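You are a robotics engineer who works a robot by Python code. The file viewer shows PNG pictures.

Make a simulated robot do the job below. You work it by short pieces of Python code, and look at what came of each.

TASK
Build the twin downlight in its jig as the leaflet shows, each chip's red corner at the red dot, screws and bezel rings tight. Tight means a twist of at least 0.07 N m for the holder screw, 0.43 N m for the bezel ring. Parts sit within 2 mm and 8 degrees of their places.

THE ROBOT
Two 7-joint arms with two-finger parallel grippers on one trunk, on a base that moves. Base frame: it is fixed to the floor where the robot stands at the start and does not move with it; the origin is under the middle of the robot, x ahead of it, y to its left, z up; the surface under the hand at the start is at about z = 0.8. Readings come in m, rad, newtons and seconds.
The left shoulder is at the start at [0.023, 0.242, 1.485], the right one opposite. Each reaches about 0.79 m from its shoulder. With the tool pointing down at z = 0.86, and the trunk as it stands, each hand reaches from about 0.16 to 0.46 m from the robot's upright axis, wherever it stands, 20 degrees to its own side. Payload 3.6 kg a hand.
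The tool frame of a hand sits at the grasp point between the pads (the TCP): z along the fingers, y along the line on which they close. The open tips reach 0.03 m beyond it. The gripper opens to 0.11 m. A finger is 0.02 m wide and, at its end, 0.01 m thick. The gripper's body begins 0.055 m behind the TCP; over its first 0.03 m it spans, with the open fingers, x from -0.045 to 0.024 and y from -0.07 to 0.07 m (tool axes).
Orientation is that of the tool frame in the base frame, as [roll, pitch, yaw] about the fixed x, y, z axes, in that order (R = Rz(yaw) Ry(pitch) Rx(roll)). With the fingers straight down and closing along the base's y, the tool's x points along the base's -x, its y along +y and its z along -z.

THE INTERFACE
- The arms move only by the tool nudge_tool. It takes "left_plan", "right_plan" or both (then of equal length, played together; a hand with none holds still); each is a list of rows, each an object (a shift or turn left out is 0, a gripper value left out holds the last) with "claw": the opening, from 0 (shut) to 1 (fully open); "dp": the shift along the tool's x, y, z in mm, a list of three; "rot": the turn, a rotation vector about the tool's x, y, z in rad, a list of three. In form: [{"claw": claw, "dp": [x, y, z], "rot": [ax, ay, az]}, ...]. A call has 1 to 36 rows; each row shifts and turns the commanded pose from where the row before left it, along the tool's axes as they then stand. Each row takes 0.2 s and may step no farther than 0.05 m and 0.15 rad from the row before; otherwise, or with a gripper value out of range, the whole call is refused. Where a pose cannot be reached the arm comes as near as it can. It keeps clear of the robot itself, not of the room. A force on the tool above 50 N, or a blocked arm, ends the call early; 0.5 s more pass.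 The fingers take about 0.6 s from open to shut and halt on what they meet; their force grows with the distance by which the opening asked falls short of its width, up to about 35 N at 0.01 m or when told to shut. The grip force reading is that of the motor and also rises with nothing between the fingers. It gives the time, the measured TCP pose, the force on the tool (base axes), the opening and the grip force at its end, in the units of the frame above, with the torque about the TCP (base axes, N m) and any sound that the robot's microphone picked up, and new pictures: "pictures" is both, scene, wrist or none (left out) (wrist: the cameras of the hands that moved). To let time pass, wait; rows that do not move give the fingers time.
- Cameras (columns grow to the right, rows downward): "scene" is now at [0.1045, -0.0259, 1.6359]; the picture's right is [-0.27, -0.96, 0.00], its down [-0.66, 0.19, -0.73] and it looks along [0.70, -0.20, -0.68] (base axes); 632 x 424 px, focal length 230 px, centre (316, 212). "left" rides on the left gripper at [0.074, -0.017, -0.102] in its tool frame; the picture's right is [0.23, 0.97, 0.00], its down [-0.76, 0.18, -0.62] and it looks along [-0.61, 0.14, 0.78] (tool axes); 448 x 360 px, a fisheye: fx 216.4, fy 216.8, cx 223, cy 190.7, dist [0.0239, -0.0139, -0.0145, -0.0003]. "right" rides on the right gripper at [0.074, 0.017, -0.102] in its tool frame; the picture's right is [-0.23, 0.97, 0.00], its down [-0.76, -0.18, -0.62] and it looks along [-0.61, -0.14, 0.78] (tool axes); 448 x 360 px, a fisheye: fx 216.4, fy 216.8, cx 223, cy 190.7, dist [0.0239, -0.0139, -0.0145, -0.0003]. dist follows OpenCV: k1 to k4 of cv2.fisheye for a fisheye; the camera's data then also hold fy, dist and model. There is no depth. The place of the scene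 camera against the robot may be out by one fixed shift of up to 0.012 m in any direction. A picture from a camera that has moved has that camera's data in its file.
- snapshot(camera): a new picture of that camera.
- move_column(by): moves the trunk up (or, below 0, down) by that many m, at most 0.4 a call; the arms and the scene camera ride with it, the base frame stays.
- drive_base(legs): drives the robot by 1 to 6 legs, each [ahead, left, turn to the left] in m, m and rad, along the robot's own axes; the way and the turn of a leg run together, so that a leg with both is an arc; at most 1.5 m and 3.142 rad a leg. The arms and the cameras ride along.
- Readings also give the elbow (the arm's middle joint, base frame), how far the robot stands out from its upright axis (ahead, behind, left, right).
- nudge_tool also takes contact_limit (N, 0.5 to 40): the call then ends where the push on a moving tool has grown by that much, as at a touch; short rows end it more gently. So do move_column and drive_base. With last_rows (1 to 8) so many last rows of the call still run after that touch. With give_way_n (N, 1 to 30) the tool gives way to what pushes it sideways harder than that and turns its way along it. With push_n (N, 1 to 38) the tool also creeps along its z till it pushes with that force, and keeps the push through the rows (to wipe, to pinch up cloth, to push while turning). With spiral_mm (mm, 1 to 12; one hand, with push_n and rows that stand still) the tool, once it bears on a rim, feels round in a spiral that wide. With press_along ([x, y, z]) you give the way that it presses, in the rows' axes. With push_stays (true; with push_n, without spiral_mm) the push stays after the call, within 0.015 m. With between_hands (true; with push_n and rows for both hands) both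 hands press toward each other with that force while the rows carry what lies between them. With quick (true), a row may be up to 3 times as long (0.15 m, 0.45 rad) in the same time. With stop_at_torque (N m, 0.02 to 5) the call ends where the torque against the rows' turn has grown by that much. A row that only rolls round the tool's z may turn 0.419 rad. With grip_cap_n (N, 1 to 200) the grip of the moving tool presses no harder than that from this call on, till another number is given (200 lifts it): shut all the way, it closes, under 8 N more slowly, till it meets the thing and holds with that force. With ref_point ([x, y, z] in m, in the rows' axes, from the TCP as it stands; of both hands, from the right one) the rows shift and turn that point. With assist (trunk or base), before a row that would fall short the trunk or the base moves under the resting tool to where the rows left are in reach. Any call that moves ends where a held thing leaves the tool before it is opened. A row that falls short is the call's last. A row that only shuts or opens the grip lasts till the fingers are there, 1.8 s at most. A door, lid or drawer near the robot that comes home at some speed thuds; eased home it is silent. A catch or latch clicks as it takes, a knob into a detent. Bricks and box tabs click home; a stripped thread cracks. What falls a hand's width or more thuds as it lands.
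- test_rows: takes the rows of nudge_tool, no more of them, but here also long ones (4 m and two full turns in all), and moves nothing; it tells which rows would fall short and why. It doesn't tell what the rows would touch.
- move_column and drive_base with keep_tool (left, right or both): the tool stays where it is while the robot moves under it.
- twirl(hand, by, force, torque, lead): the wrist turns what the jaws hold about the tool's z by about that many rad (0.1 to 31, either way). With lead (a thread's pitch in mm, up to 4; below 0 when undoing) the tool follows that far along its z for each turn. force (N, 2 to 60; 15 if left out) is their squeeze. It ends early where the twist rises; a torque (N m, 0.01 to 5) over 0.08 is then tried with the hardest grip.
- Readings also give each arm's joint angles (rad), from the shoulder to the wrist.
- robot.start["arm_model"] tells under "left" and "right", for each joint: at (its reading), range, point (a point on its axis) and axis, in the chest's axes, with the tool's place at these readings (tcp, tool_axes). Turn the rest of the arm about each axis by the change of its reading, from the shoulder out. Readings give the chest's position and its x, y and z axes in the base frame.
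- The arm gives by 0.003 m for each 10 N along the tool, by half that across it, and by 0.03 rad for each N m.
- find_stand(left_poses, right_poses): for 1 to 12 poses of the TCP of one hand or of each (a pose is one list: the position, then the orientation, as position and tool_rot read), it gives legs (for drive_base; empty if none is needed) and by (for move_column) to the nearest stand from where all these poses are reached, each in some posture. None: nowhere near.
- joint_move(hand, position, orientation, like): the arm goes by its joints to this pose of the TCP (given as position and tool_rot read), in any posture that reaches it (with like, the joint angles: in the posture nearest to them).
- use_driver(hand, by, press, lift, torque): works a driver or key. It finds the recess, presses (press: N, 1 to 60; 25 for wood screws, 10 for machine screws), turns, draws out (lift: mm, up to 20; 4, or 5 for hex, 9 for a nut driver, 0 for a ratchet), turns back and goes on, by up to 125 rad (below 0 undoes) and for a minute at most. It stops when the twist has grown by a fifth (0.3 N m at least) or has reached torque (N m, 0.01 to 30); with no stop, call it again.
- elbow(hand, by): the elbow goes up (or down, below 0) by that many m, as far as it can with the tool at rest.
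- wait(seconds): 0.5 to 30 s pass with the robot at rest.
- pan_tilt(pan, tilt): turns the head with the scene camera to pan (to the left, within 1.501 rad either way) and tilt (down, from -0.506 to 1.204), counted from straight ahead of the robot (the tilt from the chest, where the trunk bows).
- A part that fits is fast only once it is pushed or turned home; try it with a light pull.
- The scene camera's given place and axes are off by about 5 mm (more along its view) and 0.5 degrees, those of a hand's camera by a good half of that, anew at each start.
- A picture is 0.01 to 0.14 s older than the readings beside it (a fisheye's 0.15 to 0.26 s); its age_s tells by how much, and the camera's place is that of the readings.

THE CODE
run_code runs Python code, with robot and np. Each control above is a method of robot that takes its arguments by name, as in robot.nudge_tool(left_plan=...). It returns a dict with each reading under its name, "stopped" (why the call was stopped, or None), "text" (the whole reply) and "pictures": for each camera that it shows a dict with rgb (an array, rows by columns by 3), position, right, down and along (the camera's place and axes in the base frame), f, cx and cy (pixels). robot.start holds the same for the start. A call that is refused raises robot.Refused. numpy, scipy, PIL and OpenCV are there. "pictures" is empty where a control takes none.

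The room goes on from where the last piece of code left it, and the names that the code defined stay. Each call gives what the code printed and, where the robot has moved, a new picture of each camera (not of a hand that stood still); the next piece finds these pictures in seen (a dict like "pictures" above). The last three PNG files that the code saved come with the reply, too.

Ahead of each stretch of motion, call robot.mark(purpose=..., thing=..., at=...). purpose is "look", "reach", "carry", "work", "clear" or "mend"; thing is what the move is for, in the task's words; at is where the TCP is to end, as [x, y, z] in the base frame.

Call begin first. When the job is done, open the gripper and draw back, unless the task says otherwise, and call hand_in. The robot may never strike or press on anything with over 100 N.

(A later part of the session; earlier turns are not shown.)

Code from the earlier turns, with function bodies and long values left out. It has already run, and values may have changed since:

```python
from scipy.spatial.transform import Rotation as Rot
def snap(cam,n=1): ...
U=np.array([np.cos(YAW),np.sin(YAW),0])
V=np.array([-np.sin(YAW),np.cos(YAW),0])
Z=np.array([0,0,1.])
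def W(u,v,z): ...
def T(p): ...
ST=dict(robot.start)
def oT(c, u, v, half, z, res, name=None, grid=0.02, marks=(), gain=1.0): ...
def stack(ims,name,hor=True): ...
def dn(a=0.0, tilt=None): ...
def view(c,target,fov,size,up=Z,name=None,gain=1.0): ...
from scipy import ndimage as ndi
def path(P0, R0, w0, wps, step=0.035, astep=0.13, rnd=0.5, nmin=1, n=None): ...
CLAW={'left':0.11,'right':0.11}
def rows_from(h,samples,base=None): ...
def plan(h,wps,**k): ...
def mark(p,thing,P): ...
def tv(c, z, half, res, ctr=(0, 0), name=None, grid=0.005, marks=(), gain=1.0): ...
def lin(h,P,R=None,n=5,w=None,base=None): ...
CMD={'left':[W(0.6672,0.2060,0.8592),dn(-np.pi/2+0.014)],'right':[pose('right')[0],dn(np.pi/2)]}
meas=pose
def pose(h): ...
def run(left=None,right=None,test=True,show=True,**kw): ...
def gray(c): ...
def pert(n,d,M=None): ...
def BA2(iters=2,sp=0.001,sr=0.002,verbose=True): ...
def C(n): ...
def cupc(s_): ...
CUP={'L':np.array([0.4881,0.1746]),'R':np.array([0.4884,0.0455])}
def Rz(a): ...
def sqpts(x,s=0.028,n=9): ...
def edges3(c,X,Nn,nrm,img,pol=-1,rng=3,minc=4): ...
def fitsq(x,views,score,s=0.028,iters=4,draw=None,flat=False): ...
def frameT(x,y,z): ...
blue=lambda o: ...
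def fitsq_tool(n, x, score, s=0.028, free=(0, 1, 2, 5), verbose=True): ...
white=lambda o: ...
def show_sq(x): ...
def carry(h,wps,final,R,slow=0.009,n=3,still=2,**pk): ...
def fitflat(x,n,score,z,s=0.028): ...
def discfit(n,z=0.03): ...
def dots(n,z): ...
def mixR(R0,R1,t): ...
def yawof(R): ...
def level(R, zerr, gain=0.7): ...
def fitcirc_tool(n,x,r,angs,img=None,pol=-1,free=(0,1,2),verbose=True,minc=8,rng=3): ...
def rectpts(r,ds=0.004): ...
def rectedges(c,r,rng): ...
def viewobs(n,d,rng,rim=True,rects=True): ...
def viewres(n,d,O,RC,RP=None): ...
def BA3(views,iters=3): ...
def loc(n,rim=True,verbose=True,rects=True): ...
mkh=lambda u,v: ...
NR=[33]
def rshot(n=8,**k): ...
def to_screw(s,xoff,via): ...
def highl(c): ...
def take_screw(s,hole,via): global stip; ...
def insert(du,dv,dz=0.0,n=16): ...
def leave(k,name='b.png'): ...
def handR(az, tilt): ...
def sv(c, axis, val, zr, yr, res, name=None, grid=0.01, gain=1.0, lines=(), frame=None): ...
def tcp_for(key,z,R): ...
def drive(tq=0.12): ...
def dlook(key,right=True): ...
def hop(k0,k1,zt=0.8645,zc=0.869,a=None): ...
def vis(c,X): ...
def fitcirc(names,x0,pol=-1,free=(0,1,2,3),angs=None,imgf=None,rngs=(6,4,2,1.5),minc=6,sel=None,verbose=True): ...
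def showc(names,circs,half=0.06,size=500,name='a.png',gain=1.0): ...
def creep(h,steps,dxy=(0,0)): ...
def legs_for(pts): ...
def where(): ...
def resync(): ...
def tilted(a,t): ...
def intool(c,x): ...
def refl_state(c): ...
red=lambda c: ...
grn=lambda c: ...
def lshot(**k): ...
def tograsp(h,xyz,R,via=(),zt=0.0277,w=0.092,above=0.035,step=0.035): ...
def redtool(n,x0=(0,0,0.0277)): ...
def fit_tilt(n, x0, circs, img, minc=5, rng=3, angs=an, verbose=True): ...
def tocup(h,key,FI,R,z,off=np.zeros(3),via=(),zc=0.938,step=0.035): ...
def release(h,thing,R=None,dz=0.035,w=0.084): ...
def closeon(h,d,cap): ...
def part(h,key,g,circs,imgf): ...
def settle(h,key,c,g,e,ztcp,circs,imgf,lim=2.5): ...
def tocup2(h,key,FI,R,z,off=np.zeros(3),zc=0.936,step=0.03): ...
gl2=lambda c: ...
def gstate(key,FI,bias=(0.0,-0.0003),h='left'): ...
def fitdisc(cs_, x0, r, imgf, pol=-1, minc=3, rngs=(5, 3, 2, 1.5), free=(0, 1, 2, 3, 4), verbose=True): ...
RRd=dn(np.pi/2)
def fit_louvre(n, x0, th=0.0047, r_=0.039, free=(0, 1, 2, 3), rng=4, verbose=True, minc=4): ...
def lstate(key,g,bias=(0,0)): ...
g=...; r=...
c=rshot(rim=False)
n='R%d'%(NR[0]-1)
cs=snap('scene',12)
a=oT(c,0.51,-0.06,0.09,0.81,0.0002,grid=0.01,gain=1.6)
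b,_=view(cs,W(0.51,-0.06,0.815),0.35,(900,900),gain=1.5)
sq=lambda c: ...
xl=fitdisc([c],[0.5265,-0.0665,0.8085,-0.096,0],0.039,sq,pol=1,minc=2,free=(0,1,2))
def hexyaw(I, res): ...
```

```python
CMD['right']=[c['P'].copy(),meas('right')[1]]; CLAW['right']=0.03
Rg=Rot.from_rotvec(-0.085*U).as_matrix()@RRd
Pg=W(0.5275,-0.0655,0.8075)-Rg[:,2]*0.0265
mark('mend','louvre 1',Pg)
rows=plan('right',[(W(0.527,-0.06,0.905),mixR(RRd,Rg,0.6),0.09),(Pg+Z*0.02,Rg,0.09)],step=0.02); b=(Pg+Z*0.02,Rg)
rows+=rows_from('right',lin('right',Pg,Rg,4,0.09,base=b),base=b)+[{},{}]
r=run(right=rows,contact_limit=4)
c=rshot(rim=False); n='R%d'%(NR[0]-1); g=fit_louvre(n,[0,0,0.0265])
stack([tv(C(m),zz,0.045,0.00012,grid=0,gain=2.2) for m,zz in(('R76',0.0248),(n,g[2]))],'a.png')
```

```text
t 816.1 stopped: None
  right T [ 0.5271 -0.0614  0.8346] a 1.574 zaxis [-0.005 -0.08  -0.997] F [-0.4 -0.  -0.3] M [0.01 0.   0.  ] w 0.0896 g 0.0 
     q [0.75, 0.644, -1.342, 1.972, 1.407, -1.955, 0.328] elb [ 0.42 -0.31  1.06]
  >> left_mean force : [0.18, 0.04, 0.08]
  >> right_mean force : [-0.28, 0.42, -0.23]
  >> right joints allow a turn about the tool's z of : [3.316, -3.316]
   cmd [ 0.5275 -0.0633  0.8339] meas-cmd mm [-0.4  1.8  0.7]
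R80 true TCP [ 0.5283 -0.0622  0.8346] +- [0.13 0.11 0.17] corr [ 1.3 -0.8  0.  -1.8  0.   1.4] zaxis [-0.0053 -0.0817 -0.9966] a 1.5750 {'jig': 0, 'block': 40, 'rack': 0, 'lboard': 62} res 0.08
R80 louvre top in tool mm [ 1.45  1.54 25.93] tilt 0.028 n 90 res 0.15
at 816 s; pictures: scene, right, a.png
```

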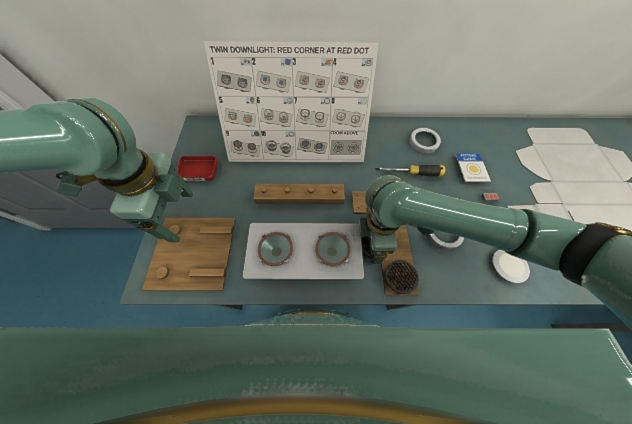

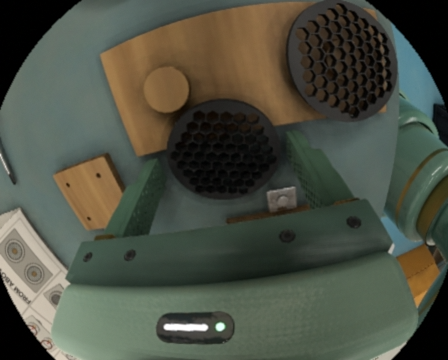

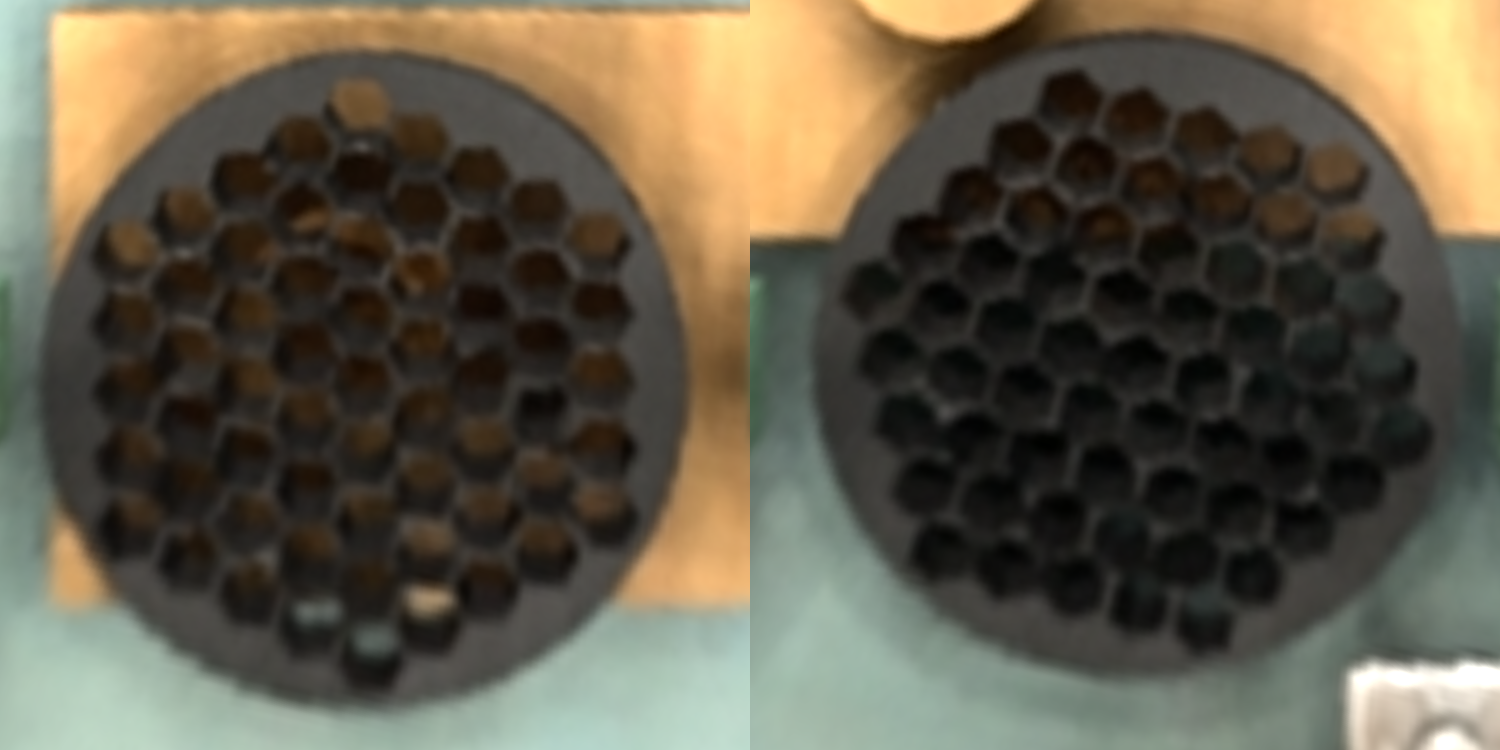

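```python
r=closeon('right',[0.0006,0.001,0.002],15)
c=rshot(rim=False); n='R%d'%(NR[0]-1); g=fit_louvre(n,[0,0,0.024,0.02])
if 0.075<ST['right_gripper_width']<0.079 and g[2]<0.0255:
    mark('carry','louvre 1',W(*CUP['L'],0.9127))
    P,R=pose('right'); Rl1=dn(np.pi/2-0.235)@Rot.from_rotvec([0,-g[3],0]).as_matrix()
    rows=rows_from('right',[(P+Z*0.003,R,None),(P+Z*0.01,R,None)]); b=(P+Z*0.01,R)
    Pu=W(0.527,-0.078,0.932)
    rows+=rows_from('right',path(b[0],R,None,[(P+Z*0.025-0.006*V,R),(W(0.527,-0.082,0.88),mixR(R,Rl1,0.4)),(Pu,Rl1)],step=0.02),base=b)+[{},{}]
    r=run(right=rows)
    c=rshot(rim=False); n='R%d'%(NR[0]-1); g=fit_louvre(n,g)
```

```text
t 818.1 stopped: None
  right T [ 0.5257 -0.063   0.832 ] a 1.573 zaxis [ 0.001 -0.082 -0.997] F [ 0.1 -0.5  0.6] M [0.02 0.02 0.02] w 0.0768 g 13.5 
     q [0.744, 0.648, -1.344, 1.977, 1.389, -1.946, 0.328] elb [ 0.42 -0.31  1.06]
  >> left_mean force : [0.1, -0.08, 0.18]
  >> right_mean force : [0.12, -0.04, 0.12]
  >> right joints allow a turn about the tool's z of : [3.316, -3.316]
   cmd [ 0.5265 -0.064   0.832 ] meas-cmd mm [-0.8  1.   0. ]
R81 true TCP [ 0.5263 -0.0631  0.8327] +- [0.13 0.1  0.17] corr [ 0.6 -0.   0.7 -0.4 -1.   1.8] zaxis [ 0.0019 -0.0823 -0.9966] a 1.5743 {'jig': 0, 'block': 46, 'rack': 0, 'lboard': 57} res 0.07
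R81 louvre top in tool mm [ 0.85  0.15 22.7 ] tilt 0.044 n 76 res 0.26
t 820.2 stopped: None
  right T [ 0.5263 -0.078   0.9319] a 1.338 zaxis [ 0.003  0.042 -0.999] F [-0.2  0.7  0.4] M [ 0.03 -0.01  0.  ] w 0.0768 g 12.7 
     q [0.895, 0.812, -1.25, 2.238, 1.677, -1.993, 0.634] elb [ 0.43 -0.36  1.11]
  >> left_mean force : [-0.23, -0.26, 0.08]
  >> right_mean force : [0.01, 0.16, 0.02]
  >> right joints allow a turn about the tool's z of : [2.269, -3.665]
   cmd [ 0.527 -0.078  0.932] meas-cmd mm [-0.7 -0.  -0.1]
R82 true TCP [ 0.528  -0.0764  0.9313] +- [0.26 0.27 0.16] corr [ 1.7  1.6 -0.6  1.1 -2.9  1.3] zaxis [ 0.0061  0.0435 -0.999 ] a 1.3390 {'jig': 20, 'block': 30, 'rack': 6, 'lboard': 79} res 0.13
R82 louvre top in tool mm [ 0.57  0.   23.48] tilt 0.040 n 83 res 0.17
at 820 s; pictures: scene, right
```

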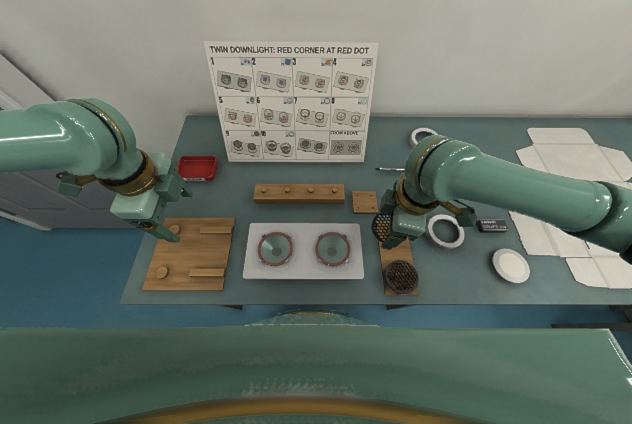

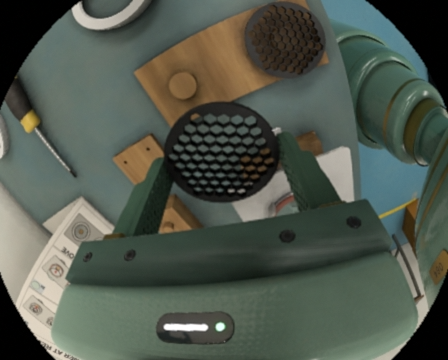

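```python
FI=g[:3]+0.0047*np.array([np.sin(g[3]),0,np.cos(g[3])])
Rl1=dn(np.pi/2-0.235)@Rot.from_rotvec([0,-0.04,0]).as_matrix()
def across(h,key,FI,R,z,off=np.zeros(3),zc=0.934,step=0.025):
    P,R0=pose(h); assert P[2]>zc-0.006
    Pf=W(*CUP[key],z)-R@FI+off; Pb=Pf.copy(); Pb[2]=zc
    rows=plan(h,[(Pb,R),(Pf+Z*0.006,R)],step=step,rnd=0.3); b=(Pf+Z*0.006,R)
    return rows+rows_from(h,lin(h,Pf,R,3,base=b),base=b)+[{},{},{}]
r=run(right=across('right','L',FI,Rl1,0.8925,off=0.001*U))
c,g,e=lstate('L',g)
```

```text
t 823.9 stopped: None
  right T [0.489  0.1743 0.9211] a 1.338 zaxis [ 0.003  0.042 -0.999] F [0.7 0.9 0.1] M [-0.01  0.01 -0.04] w 0.0768 g 12.6 
     q [0.986, 0.0, -1.485, 1.787, 1.655, -2.149, 1.096] elb [ 0.5  -0.12  1.07]
  >> left_mean force : [-0.01, 0.1, -0.16]
  >> right_mean force : [0.15, -0.05, -0.52]
  >> right joints allow a turn about the tool's z of : [1.92, -4.014]
   cmd [0.489  0.1742 0.9207] meas-cmd mm [-0.   0.1  0.4]
R83 louvre top in tool mm [ 0.6   0.11 23.66] tilt 0.037 n 83 res 0.15
TCP [0.4881 0.1737 0.9219] zax [ 0.0058  0.0389 -0.9992] underside [0.488  0.1741 0.8935] to go mm [0.14 0.54]
at 824 s; pictures: scene, right
```

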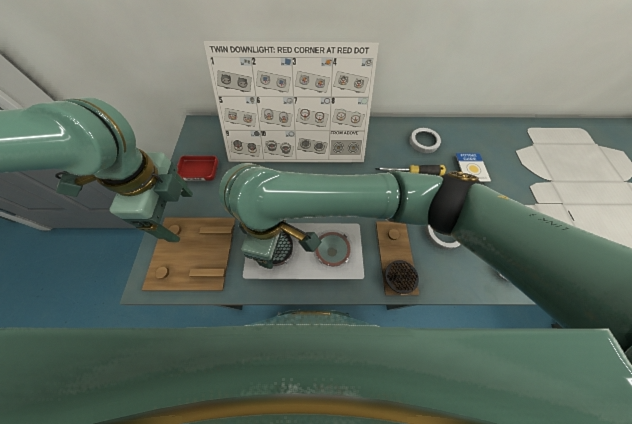

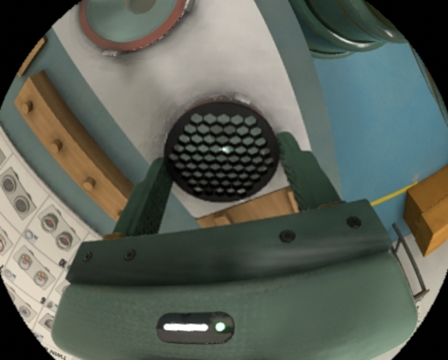

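```python
r=run(right=creep('right',[0.0015]*4,(0.0,0.0003))+[{},{}],show=False)
c,g,e=lstate('L',g)
if np.linalg.norm(e)<0.0005:
    r=run(right=creep('right',[0.0005]*13,e*0.4)+[{}],contact_limit=2.5)
    c,g,e=lstate('L',g)
showc([c['name']],[[*CUP['L'],0.886,0.040]],half=0.055,size=900,gain=1.3)
```

```text
R84 louvre top in tool mm [ 0.69  0.17 23.66] tilt 0.033 n 83 res 0.18
TCP [0.4888 0.1741 0.9158] zax [ 0.0056  0.0393 -0.9992] underside [0.4886 0.1745 0.8874] to go mm [-0.54  0.14]
at 825 s; pictures: scene, right, a.png
```

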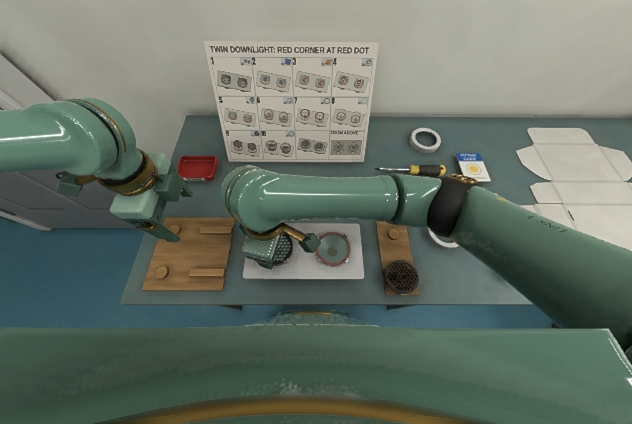

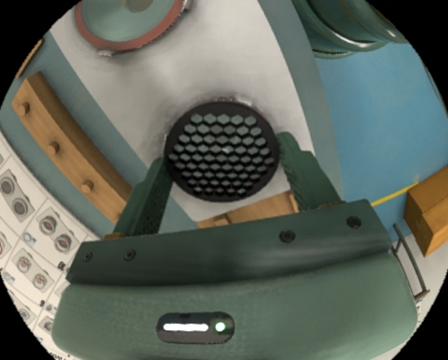

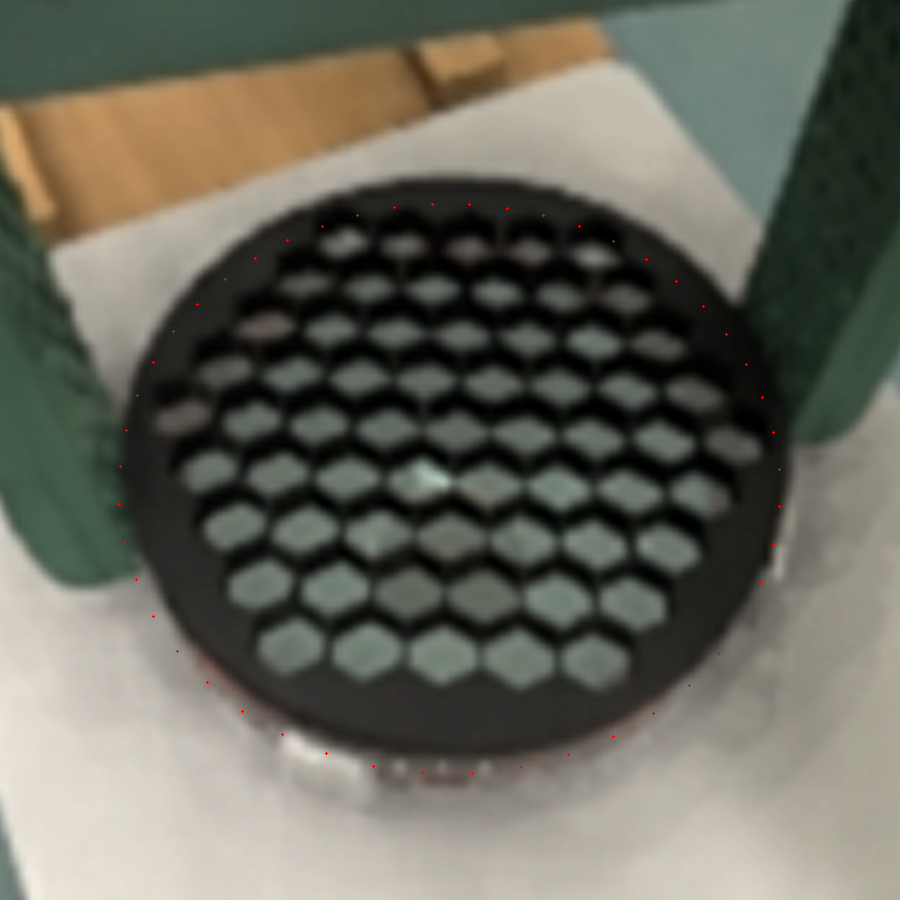

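```python
top=T(c['P']+c['R']@g[:3]); print('yaw',hexyaw(oT(c,top[0],top[1],0.032,top[2]-0.002,0.0005,grid=0),0.0005))
r=run(right=creep('right',[0.0,0.0003]+[0.0005]*11,(-0.0004,0.0001))+[{}],contact_limit=2.8)
c,g,e=lstate('L',g)
showc([c['name']],[[*CUP['L'],0.886,0.040]],half=0.055,size=900,gain=1.3)
```

```text
yaw (np.float64(1.0), np.float64(0.007100000000000001))
t 827.6 stopped: stopped in row 9 (right hand): the force on the tool changed by as much as was asked; the commanded pose now lies on the row's line, as far along as the tool got
  right T [0.4883 0.1757 0.9117] a 1.338 zaxis [ 0.004  0.042 -0.999] F [-1.  -0.   0.7] M [-0.02 -0.01 -0.04] w 0.0768 g 12.9 
     q [0.965, -0.003, -1.489, 1.765, 1.62, -2.128, 1.066] elb [ 0.5  -0.12  1.07]
  >> right joints allow a turn about the tool's z of : [1.92, -4.014]
  >> stopped in row 9 (right hand) : the force on the tool changed by as much as was asked; the commanded pose now lies on the row's line, as far along as the tool got
   cmd [0.4886 0.1746 0.9117] meas-cmd mm [-0.4  1.  -0. ]
R85 louvre top in tool mm [ 1.    0.24 22.84] tilt 0.047 n 83 res 0.21
TCP [0.4889 0.175  0.9125] zax [ 0.0058  0.0392 -0.9992] underside [0.4885 0.1749 0.8849] to go mm [-0.4  -0.34]
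at 828 s; pictures: scene, right, a.png
```

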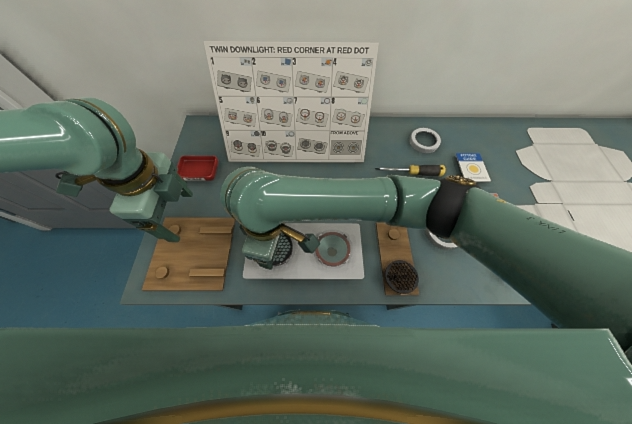

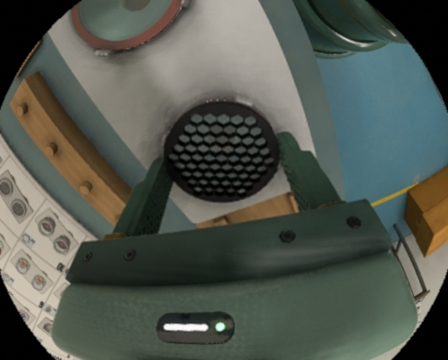

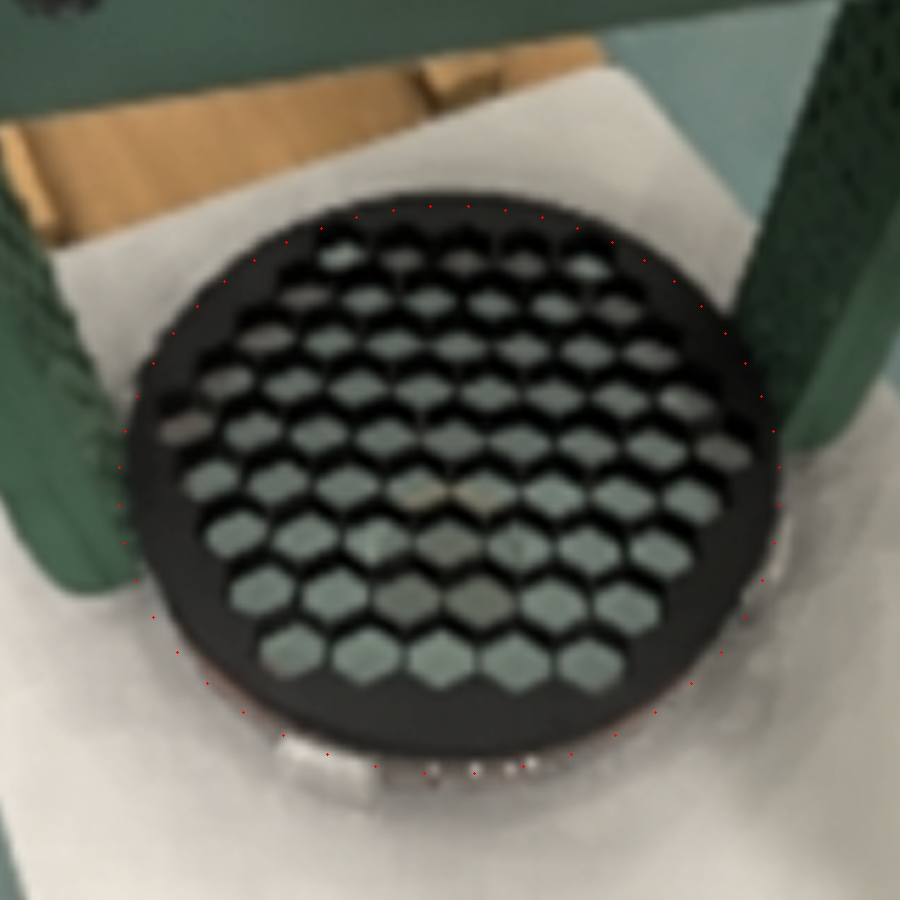

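```python
r=release('right','louvre 1',R=dn(np.pi/2-0.1))
c=rshot(rim=False); n='R%d'%(NR[0]-1)
def louvre_world(n,key):
    c=C(n); gg=fit_louvre(n,c['R'].T@(W(*CUP[key],0.8868)-c['P']),rng=3)
    nz=c['R']@np.array([np.sin(gg[3]),0,np.cos(gg[3])]); top=T(c['P']+c['R']@gg[:3])
    print('top',np.round(top,4),'axis',np.round(T(nz),3),'yaw',hexyaw(oT(c,top[0],top[1],0.032,top[2]-0.002,0.0005,grid=0),0.0005)[0]); return top
top=louvre_world(n,'L')
showc([n],[[*CUP['L'],0.8868,0.039]],half=0.055,size=900,gain=1.3)
```

```text
t 829.1 stopped: None
  right T [0.4887 0.1755 0.9487] a 1.473 zaxis [-0.002  0.002 -1.   ] F [-0.2 -0.1 -0.1] M [-0.02 -0.03  0.  ] w 0.0897 g 0.0 
     q [1.084, -0.031, -1.497, 1.796, 1.806, -2.208, 1.058] elb [ 0.51 -0.11  1.1 ]
  >> left_mean force : [0.04, 0.0, 0.07]
  >> right_mean force : [0.49, 0.48, 0.17]
  >> right joints allow a turn about the tool's z of : [2.094, -4.189]
   cmd [0.4886 0.1746 0.9467] meas-cmd mm [0.1 0.9 2. ]
R86 true TCP [0.4883 0.1743 0.9483] +- [0.11 0.32 0.17] corr [-0.5 -1.2 -0.4 -3.9 -0.8 -3.2] zaxis [-0.0016 -0.0017 -1.    ] a 1.4694 {'jig': 88, 'block': 0, 'rack': 105, 'lboard': 0} res 0.09
R86 louvre top in tool mm [-0.91 -0.31 62.12] tilt -0.017 n 109 res 0.24
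top [0.4886 0.1751 0.8861] axis [ 0.     0.015 -1.   ] yaw 1.0
at 829 s; pictures: scene, right, a.png
```

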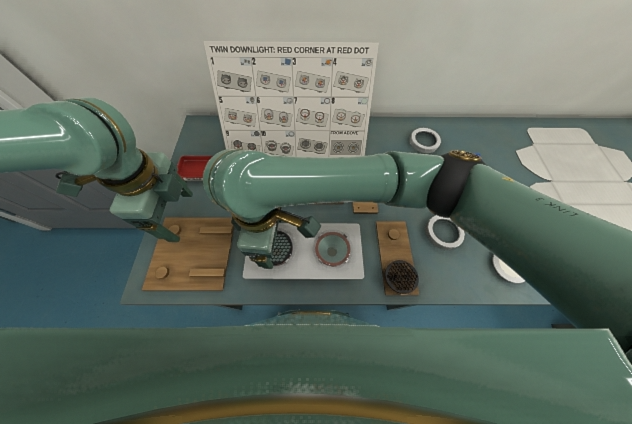

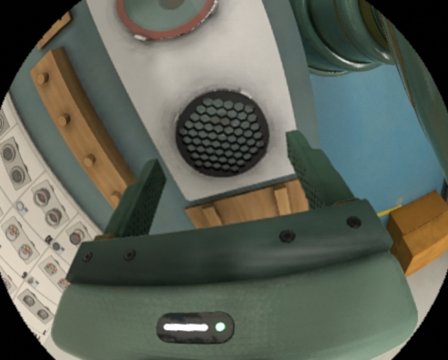

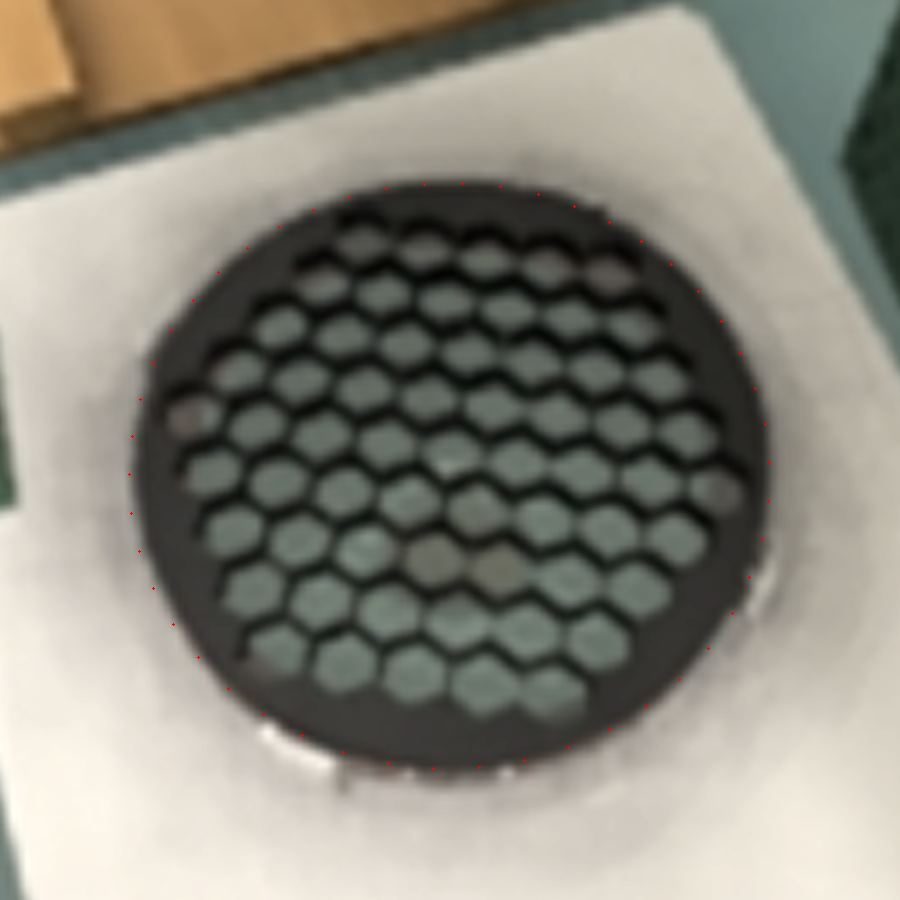

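```python
def clearance(h,rows,pts,label=''):
    # least height of given tool points over the housing (tabs included) along the rows
    P,R=pose(h); worst=(1,None)
    for row in rows:
        P1=P+R@np.array(row.get('dp',[0,0,0]))/1000; R1=R@Rot.from_rotvec(row.get('rot',[0,0,0])).as_matrix()
        for t in(0.25,0.5,0.75,1):
            for q in pts:
                x=T(P+(P1-P)*t+R1@q)
                if abs(x[0]-0.4884)<0.069 and abs(x[1]-0.1101)<0.1355:
                    top=0.8713
                    for k in'LR':
                        if np.hypot(x[0]-CUP[k][0],x[1]-CUP[k][1])<0.05: top=TOPS[k]
                    if x[2]-top<worst[0]: worst=(x[2]-top,np.round(x,3))
        P,R=P1,R1
    print(label,'least clearance over the housing',worst)
TOPS={'L':0.887,'R':0.887}
FING=[np.array([sx*0.01,sy*0.05,0.031]) for sx in(-1,1) for sy in(-1,1)]
disc=lambda r_,z:[np.array([r_*np.cos(a),r_*np.sin(a),z]) for a in np.linspace(0,2*np.pi,16,endpoint=False)]
rr,Pg=tograsp('right',[0.4412,-0.1187,0.8208],RRd,via=[(W(0.452,-0.075,0.94),RRd,0.092)],zt=0.0235,w=0.092,step=0.035)
clearance('right',rr,FING)
mark('reach','louvre 2',Pg)
r=run(right=rr)
c=rshot(rim=False); n='R%d'%(NR[0]-1); g=fit_louvre(n,[0,0,0.0235])
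```

```text
least clearance over the housing (np.float64(0.02383131407411143), array([0.512, 0.002, 0.911]))
t 832.4 stopped: None
  right T [ 0.4401 -0.1198  0.8484] a 1.573 zaxis [-0.006  0.001 -1.   ] F [1.  0.1 0.4] M [ 0.01  0.04 -0.01] w 0.0908 g 0.1 
     q [0.597, 0.967, -1.363, 2.311, 1.23, -1.761, 0.302] elb [ 0.36 -0.39  1.09]
  >> left_mean force : [-0.17, -0.45, 0.13]
  >> right_mean force : [0.23, 0.12, -0.12]
  >> right joints allow a turn about the tool's z of : [2.793, -3.491]
   cmd [ 0.4412 -0.1187  0.8443] meas-cmd mm [-1.1 -1.1  4.1]
R87 true TCP [ 0.4405 -0.1182  0.8482] +- [0.15 0.12 0.26] corr [ 0.3  1.6 -0.2 -2.8 -1.4  1.1] zaxis [-0.0042 -0.0018 -1.    ] a 1.5737 {'jig': 0, 'block': 33, 'rack': 0, 'lboard': 83} res 0.13
R87 louvre top in tool mm [ 0.44  0.82 28.  ] tilt -0.007 n 109 res 0.17
at 832 s; pictures: scene, right
```

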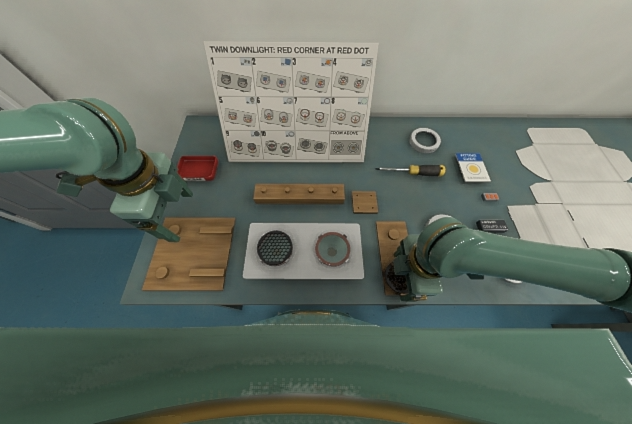

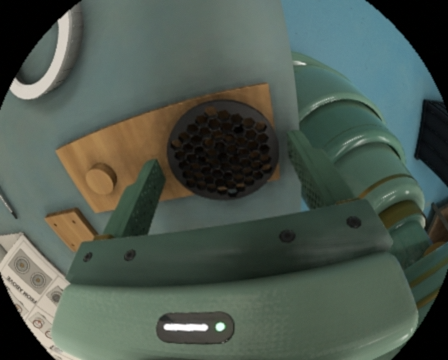

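```python
P,R=pose('right'); P1=P+R@np.array([0.0002,0.0005,0.0043])
r=run(right=rows_from('right',lin('right',P1,R,3,0.084))+[{},{'claw':0.0},{},{},{}],grip_cap_n=15)
c=rshot(rim=False); n='R%d'%(NR[0]-1); g=fit_louvre(n,[0,0,0.0235])
if 0.075<ST['right_gripper_width']<0.079 and g[2]<0.0252:
    FI=g[:3]+0.0047*np.array([np.sin(g[3]),0,np.cos(g[3])]); P,R=pose('right')
    Pf=W(*CUP['R'],0.8925)-RRd@FI+0.0005*U-0.002*Z; Pb=Pf.copy(); Pb[2]=0.932
    rows=rows_from('right',[(P+Z*0.003,R,None),(P+Z*0.01,R,None)]); b=(P+Z*0.01,R)
    rows+=rows_from('right',path(b[0],R,None,[(W(0.445,-0.108,0.905),R),(W(0.455,-0.075,0.932),R),(Pb,R),(Pf+Z*0.006,R)],step=0.022,rnd=0.3),base=b); b=(Pf+Z*0.006,R)
    rows+=rows_from('right',lin('right',Pf,R,3,base=b),base=b)+[{},{},{}]
    clearance('right',rows[:-8],FING+disc(0.039,0.029)); print(len(rows))
```

```text
t 834.6 stopped: None
  right T [ 0.4406 -0.1187  0.8443] a 1.572 zaxis [-0.007 -0.    -1.   ] F [0.4 0.  0.5] M [-0.02 -0.01  0.01] w 0.077 g 12.5 
     q [0.59, 0.963, -1.363, 2.297, 1.22, -1.747, 0.291] elb [ 0.35 -0.39  1.09]
  >> left_mean force : [-0.1, 0.23, 0.12]
  >> right_mean force : [-0.11, -0.28, 0.04]
  >> right joints allow a turn about the tool's z of : [2.793, -3.316]
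   cmd [ 0.4407 -0.1189  0.84  ] meas-cmd mm [-0.1  0.2  4.3]
R88 true TCP [ 0.4412 -0.1185  0.8435] +- [0.15 0.12 0.29] corr [ 0.6  0.2 -0.8 -1.6 -0.5  0.5] zaxis [-0.0061 -0.0016 -1.    ] a 1.5721 {'jig': 0, 'block': 29, 'rack': 0, 'lboard': 82} res 0.11
R88 louvre top in tool mm [ 0.19  0.06 22.3 ] tilt -0.004 n 84 res 0.15
 least clearance over the housing (np.float64(0.014000000000000123), array([0.528, 0.018, 0.901]))
20
at 835 s; pictures: scene, right
```

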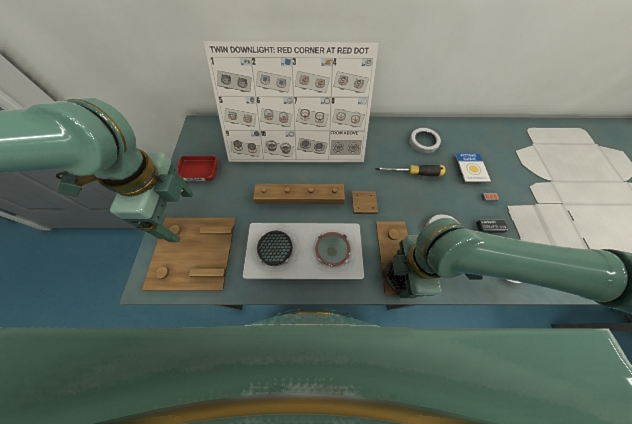

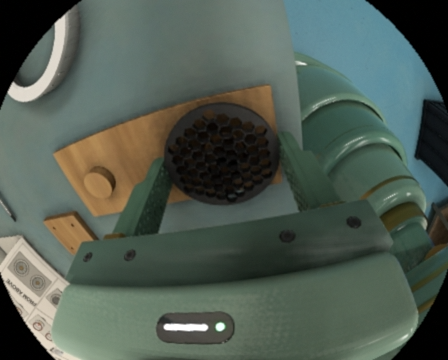

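```python
mark('carry','louvre 2',W(*CUP['R'],0.9127))
r=run(right=rows)
c,g,e=lstate('R',g)
```

```text
t 838.7 stopped: None
  right T [0.4883 0.0479 0.921 ] a 1.572 zaxis [-0.007 -0.    -1.   ] F [-0.2  0.2 -0.8] M [ 0.    0.03 -0.01] w 0.077 g 13.0 
     q [0.955, 0.384, -1.445, 2.121, 1.714, -2.196, 0.836] elb [ 0.49 -0.24  1.07]
  >> left_mean force : [0.32, 0.0, 0.39]
  >> right_mean force : [0.15, 0.21, -0.27]
  >> right joints allow a turn about the tool's z of : [2.094, -4.014]
   cmd [0.489  0.0457 0.9175] meas-cmd mm [-0.7  2.2  3.5]
R89 louvre top in tool mm [ 0.04  0.19 24.92] tilt -0.003 n 85 res 0.13
TCP [0.489  0.0458 0.9208] zax [-0.006  0.003 -1.   ] underside [0.4887 0.0458 0.8911] to go mm [-0.26 -0.35]
at 839 s; pictures: scene, right
```

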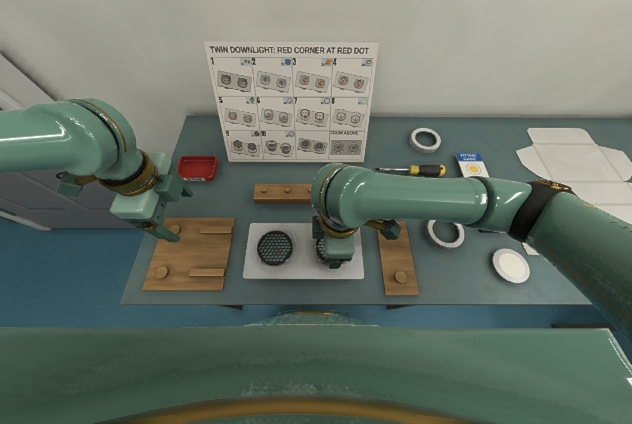

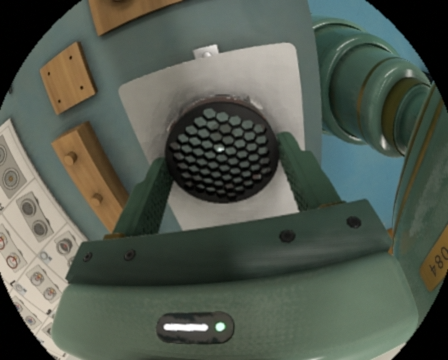

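```python
r=run(right=creep('right',[0.001]*4+[0.0006]*10,(-0.0002,-0.0002))+[{}],contact_limit=2.8)
c,g,e=lstate('R',g)
showc([c['name']],[[*CUP['R'],0.886,0.040]],half=0.055,size=900,gain=1.3)
```

```text
t 841.0 stopped: stopped in row 9 (right hand): the force on the tool changed by as much as was asked; the commanded pose now lies on the row's line, as far along as the tool got
  right T [0.4887 0.0469 0.9135] a 1.572 zaxis [-0.007 -0.    -1.   ] F [-0.9  0.5 -0.2] M [ 0.05  0.03 -0.01] w 0.077 g 12.5 
     q [0.935, 0.387, -1.445, 2.11, 1.684, -2.183, 0.813] elb [ 0.48 -0.24  1.07]
  >> right joints allow a turn about the tool's z of : [2.094, -3.84]
  >> stopped in row 9 (right hand) : the force on the tool changed by as much as was asked; the commanded pose now lies on the row's line, as far along as the tool got
   cmd [0.4888 0.0455 0.9135] meas-cmd mm [-0.1  1.4  0. ]
R90 louvre top in tool mm [-0.02  0.24 24.75] tilt 0.009 n 84 res 0.20
TCP [0.4887 0.0451 0.9138] zax [-0.0065  0.0032 -1.    ] underside [0.4883 0.0452 0.8843] to go mm [0.12 0.3 ]
at 841 s; pictures: scene, right, a.png
```

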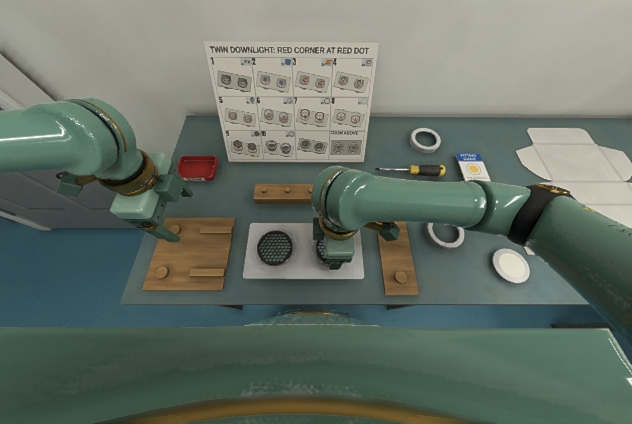

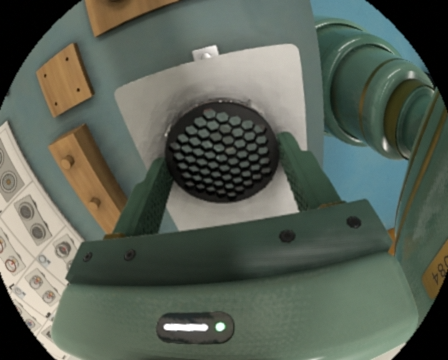

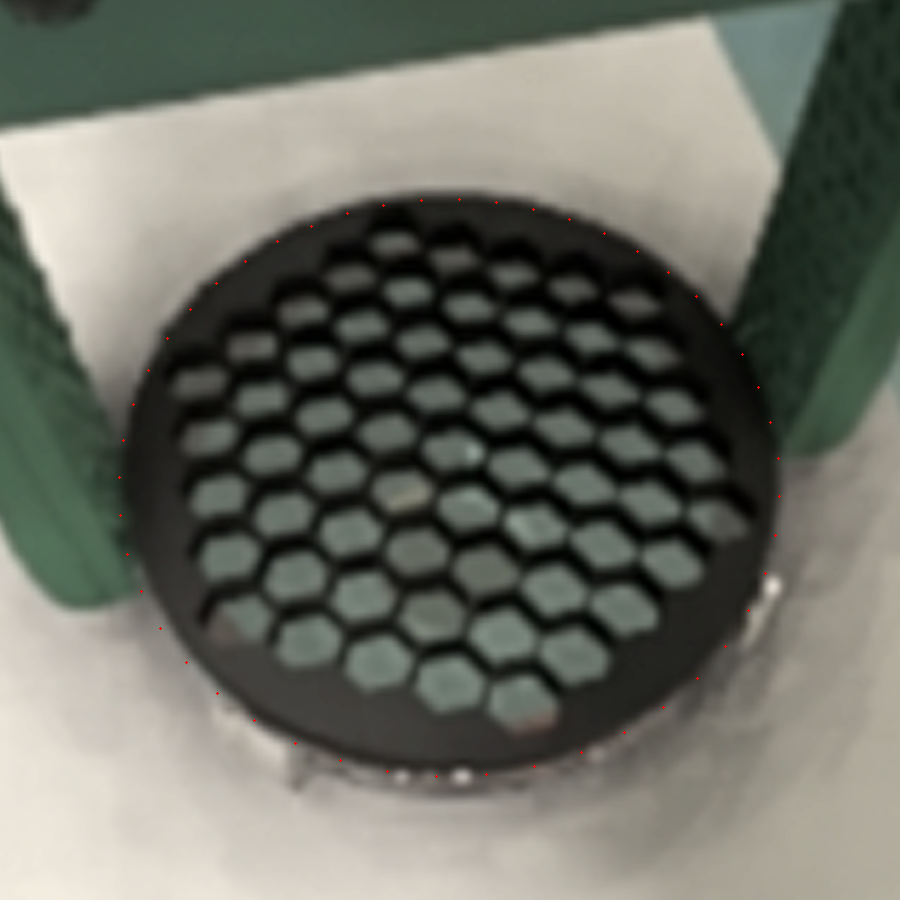

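```python
r=release('right','louvre 2')
c=rshot(rim=False); n='R%d'%(NR[0]-1)
top=louvre_world(n,'R')
showc([n],[[*CUP['R'],0.8862,0.039]],half=0.055,size=900,gain=1.3)
RG=[]
for x0_,vs in(([0.557,-0.2545,0.82,0.046],['R74','R75','R55','R56','R67','R58','R73','R69','R76']),([0.878,-0.270,0.82,0.046],['R74','R75','R55','R56','R53','R54','R51','R52','Rd1','Rh5'])):
    xi=fitcirc(vs,[*x0_[:3],0.033],pol=1,sel=lambda d:d>0.1,rngs=(8,5,3,2,1.5),minc=8,free=(0,1))
    xt=fitcirc(vs,[*xi[:3],0.046],pol=-1,sel=lambda d:d<-0.1,rngs=(5,3,2,1.5),minc=8,free=(0,1,3))
    xt=fitcirc(vs,xt,pol=-1,sel=lambda d:d<-0.1,rngs=(2,1.5),minc=8)
    xi=fitcirc(vs,[*xt[:3],0.033],pol=1,sel=lambda d:d>0.1,rngs=(3,2,1.5),minc=8,free=(2,3))
    RG.append(xt)
    showc(vs[:1]+vs[2:5],[xt,xi,[xt[0],xt[1],0.80,xt[3]]],half=0.06,size=450,name='b.png' if x0_[0]<0.7 else 'c.png')
```

```text
t 842.8 stopped: None
  right T [0.49   0.0474 0.9497] a 1.572 zaxis [-0.005  0.003 -1.   ] F [ 0.2  0.9 -0.3] M [ 0.03 -0.   -0.05] w 0.0899 g 0.1 
     q [1.052, 0.386, -1.459, 2.175, 1.82, -2.211, 0.915] elb [ 0.5  -0.24  1.1 ]
  >> left_mean force : [0.04, -0.12, 0.5]
  >> right_mean force : [-0.23, 0.11, -0.19]
  >> right joints allow a turn about the tool's z of : [2.094, -4.189]
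   cmd [0.4888 0.0455 0.9485] meas-cmd mm [1.2 1.9 1.2]
R91 true TCP [0.4888 0.0444 0.9495] +- [0.13 0.13 0.2 ] corr [-1.2 -2.9 -0.2  2.6 -4.2  4.3] zaxis [-0.0004  0.0055 -1.    ] a 1.5759 {'jig': 66, 'block': 64, 'rack': 65, 'lboard': 37} res 0.14
R91 louvre top in tool mm [-0.61  0.17 63.38] tilt -0.006 n 109 res 0.20
top [0.4886 0.0454 0.8861] axis [-0.     0.012 -1.   ] yaw 0.5
['R74', 'R75', 'R55', 'R56', 'R67', 'R58', 'R73', 'R69', 'R76'] [ 0.5576 -0.2531  0.82    0.033 ] n [57, 57, 3, 5, 56, 2, 56, 56, 24] res 1.48
['R74', 'R75', 'R55', 'R56', 'R67', 'R58', 'R73', 'R69', 'R76'] [ 0.5596 -0.2551  0.82    0.0444] n [45, 45, 32, 33, 56, 35, 56, 56, 1] res 0.70
['R74', 'R75', 'R55', 'R56', 'R67', 'R58', 'R73', 'R69', 'R76'] [ 0.5589 -0.2551  0.8175  0.046 ] n [44, 44, 32, 33, 56, 37, 56, 56, 1] res 0.18
['R74', 'R75', 'R55', 'R56', 'R67', 'R58', 'R73', 'R69', 'R76'] [ 0.5589 -0.2551  0.816   0.0343] n [56, 56, 35, 36, 56, 40, 56, 56, 25] res 0.65
['R74', 'R75', 'R55', 'R56', 'R53', 'R54', 'R51', 'R52', 'Rd1', 'Rh5'] [ 0.8742 -0.2724  0.82    0.033 ] n [31, 36, 42, 57, 56, 56, 53, 56, 30, 56] res 1.12
['R74', 'R75', 'R55', 'R56', 'R53', 'R54', 'R51', 'R52', 'Rd1', 'Rh5'] [ 0.8773 -0.2719  0.82    0.0444] n [17, 17, 56, 57, 56, 53, 55, 46, 45, 56] res 0.67
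['R74', 'R75', 'R55', 'R56', 'R53', 'R54', 'R51', 'R52', 'Rd1', 'Rh5'] [ 0.879  -0.2717  0.8182  0.0455] n [17, 18, 56, 57, 56, 56, 56, 46, 45, 56] res 0.74
['R74', 'R75', 'R55', 'R56', 'R53', 'R54', 'R51', 'R52', 'Rd1', 'Rh5'] [ 0.879  -0.2717  0.8167  0.0345] n [36, 37, 56, 57, 56, 54, 56, 56, 29, 56] res 0.95
at 843 s; pictures: scene, right, a.png, b.png, c.png
```

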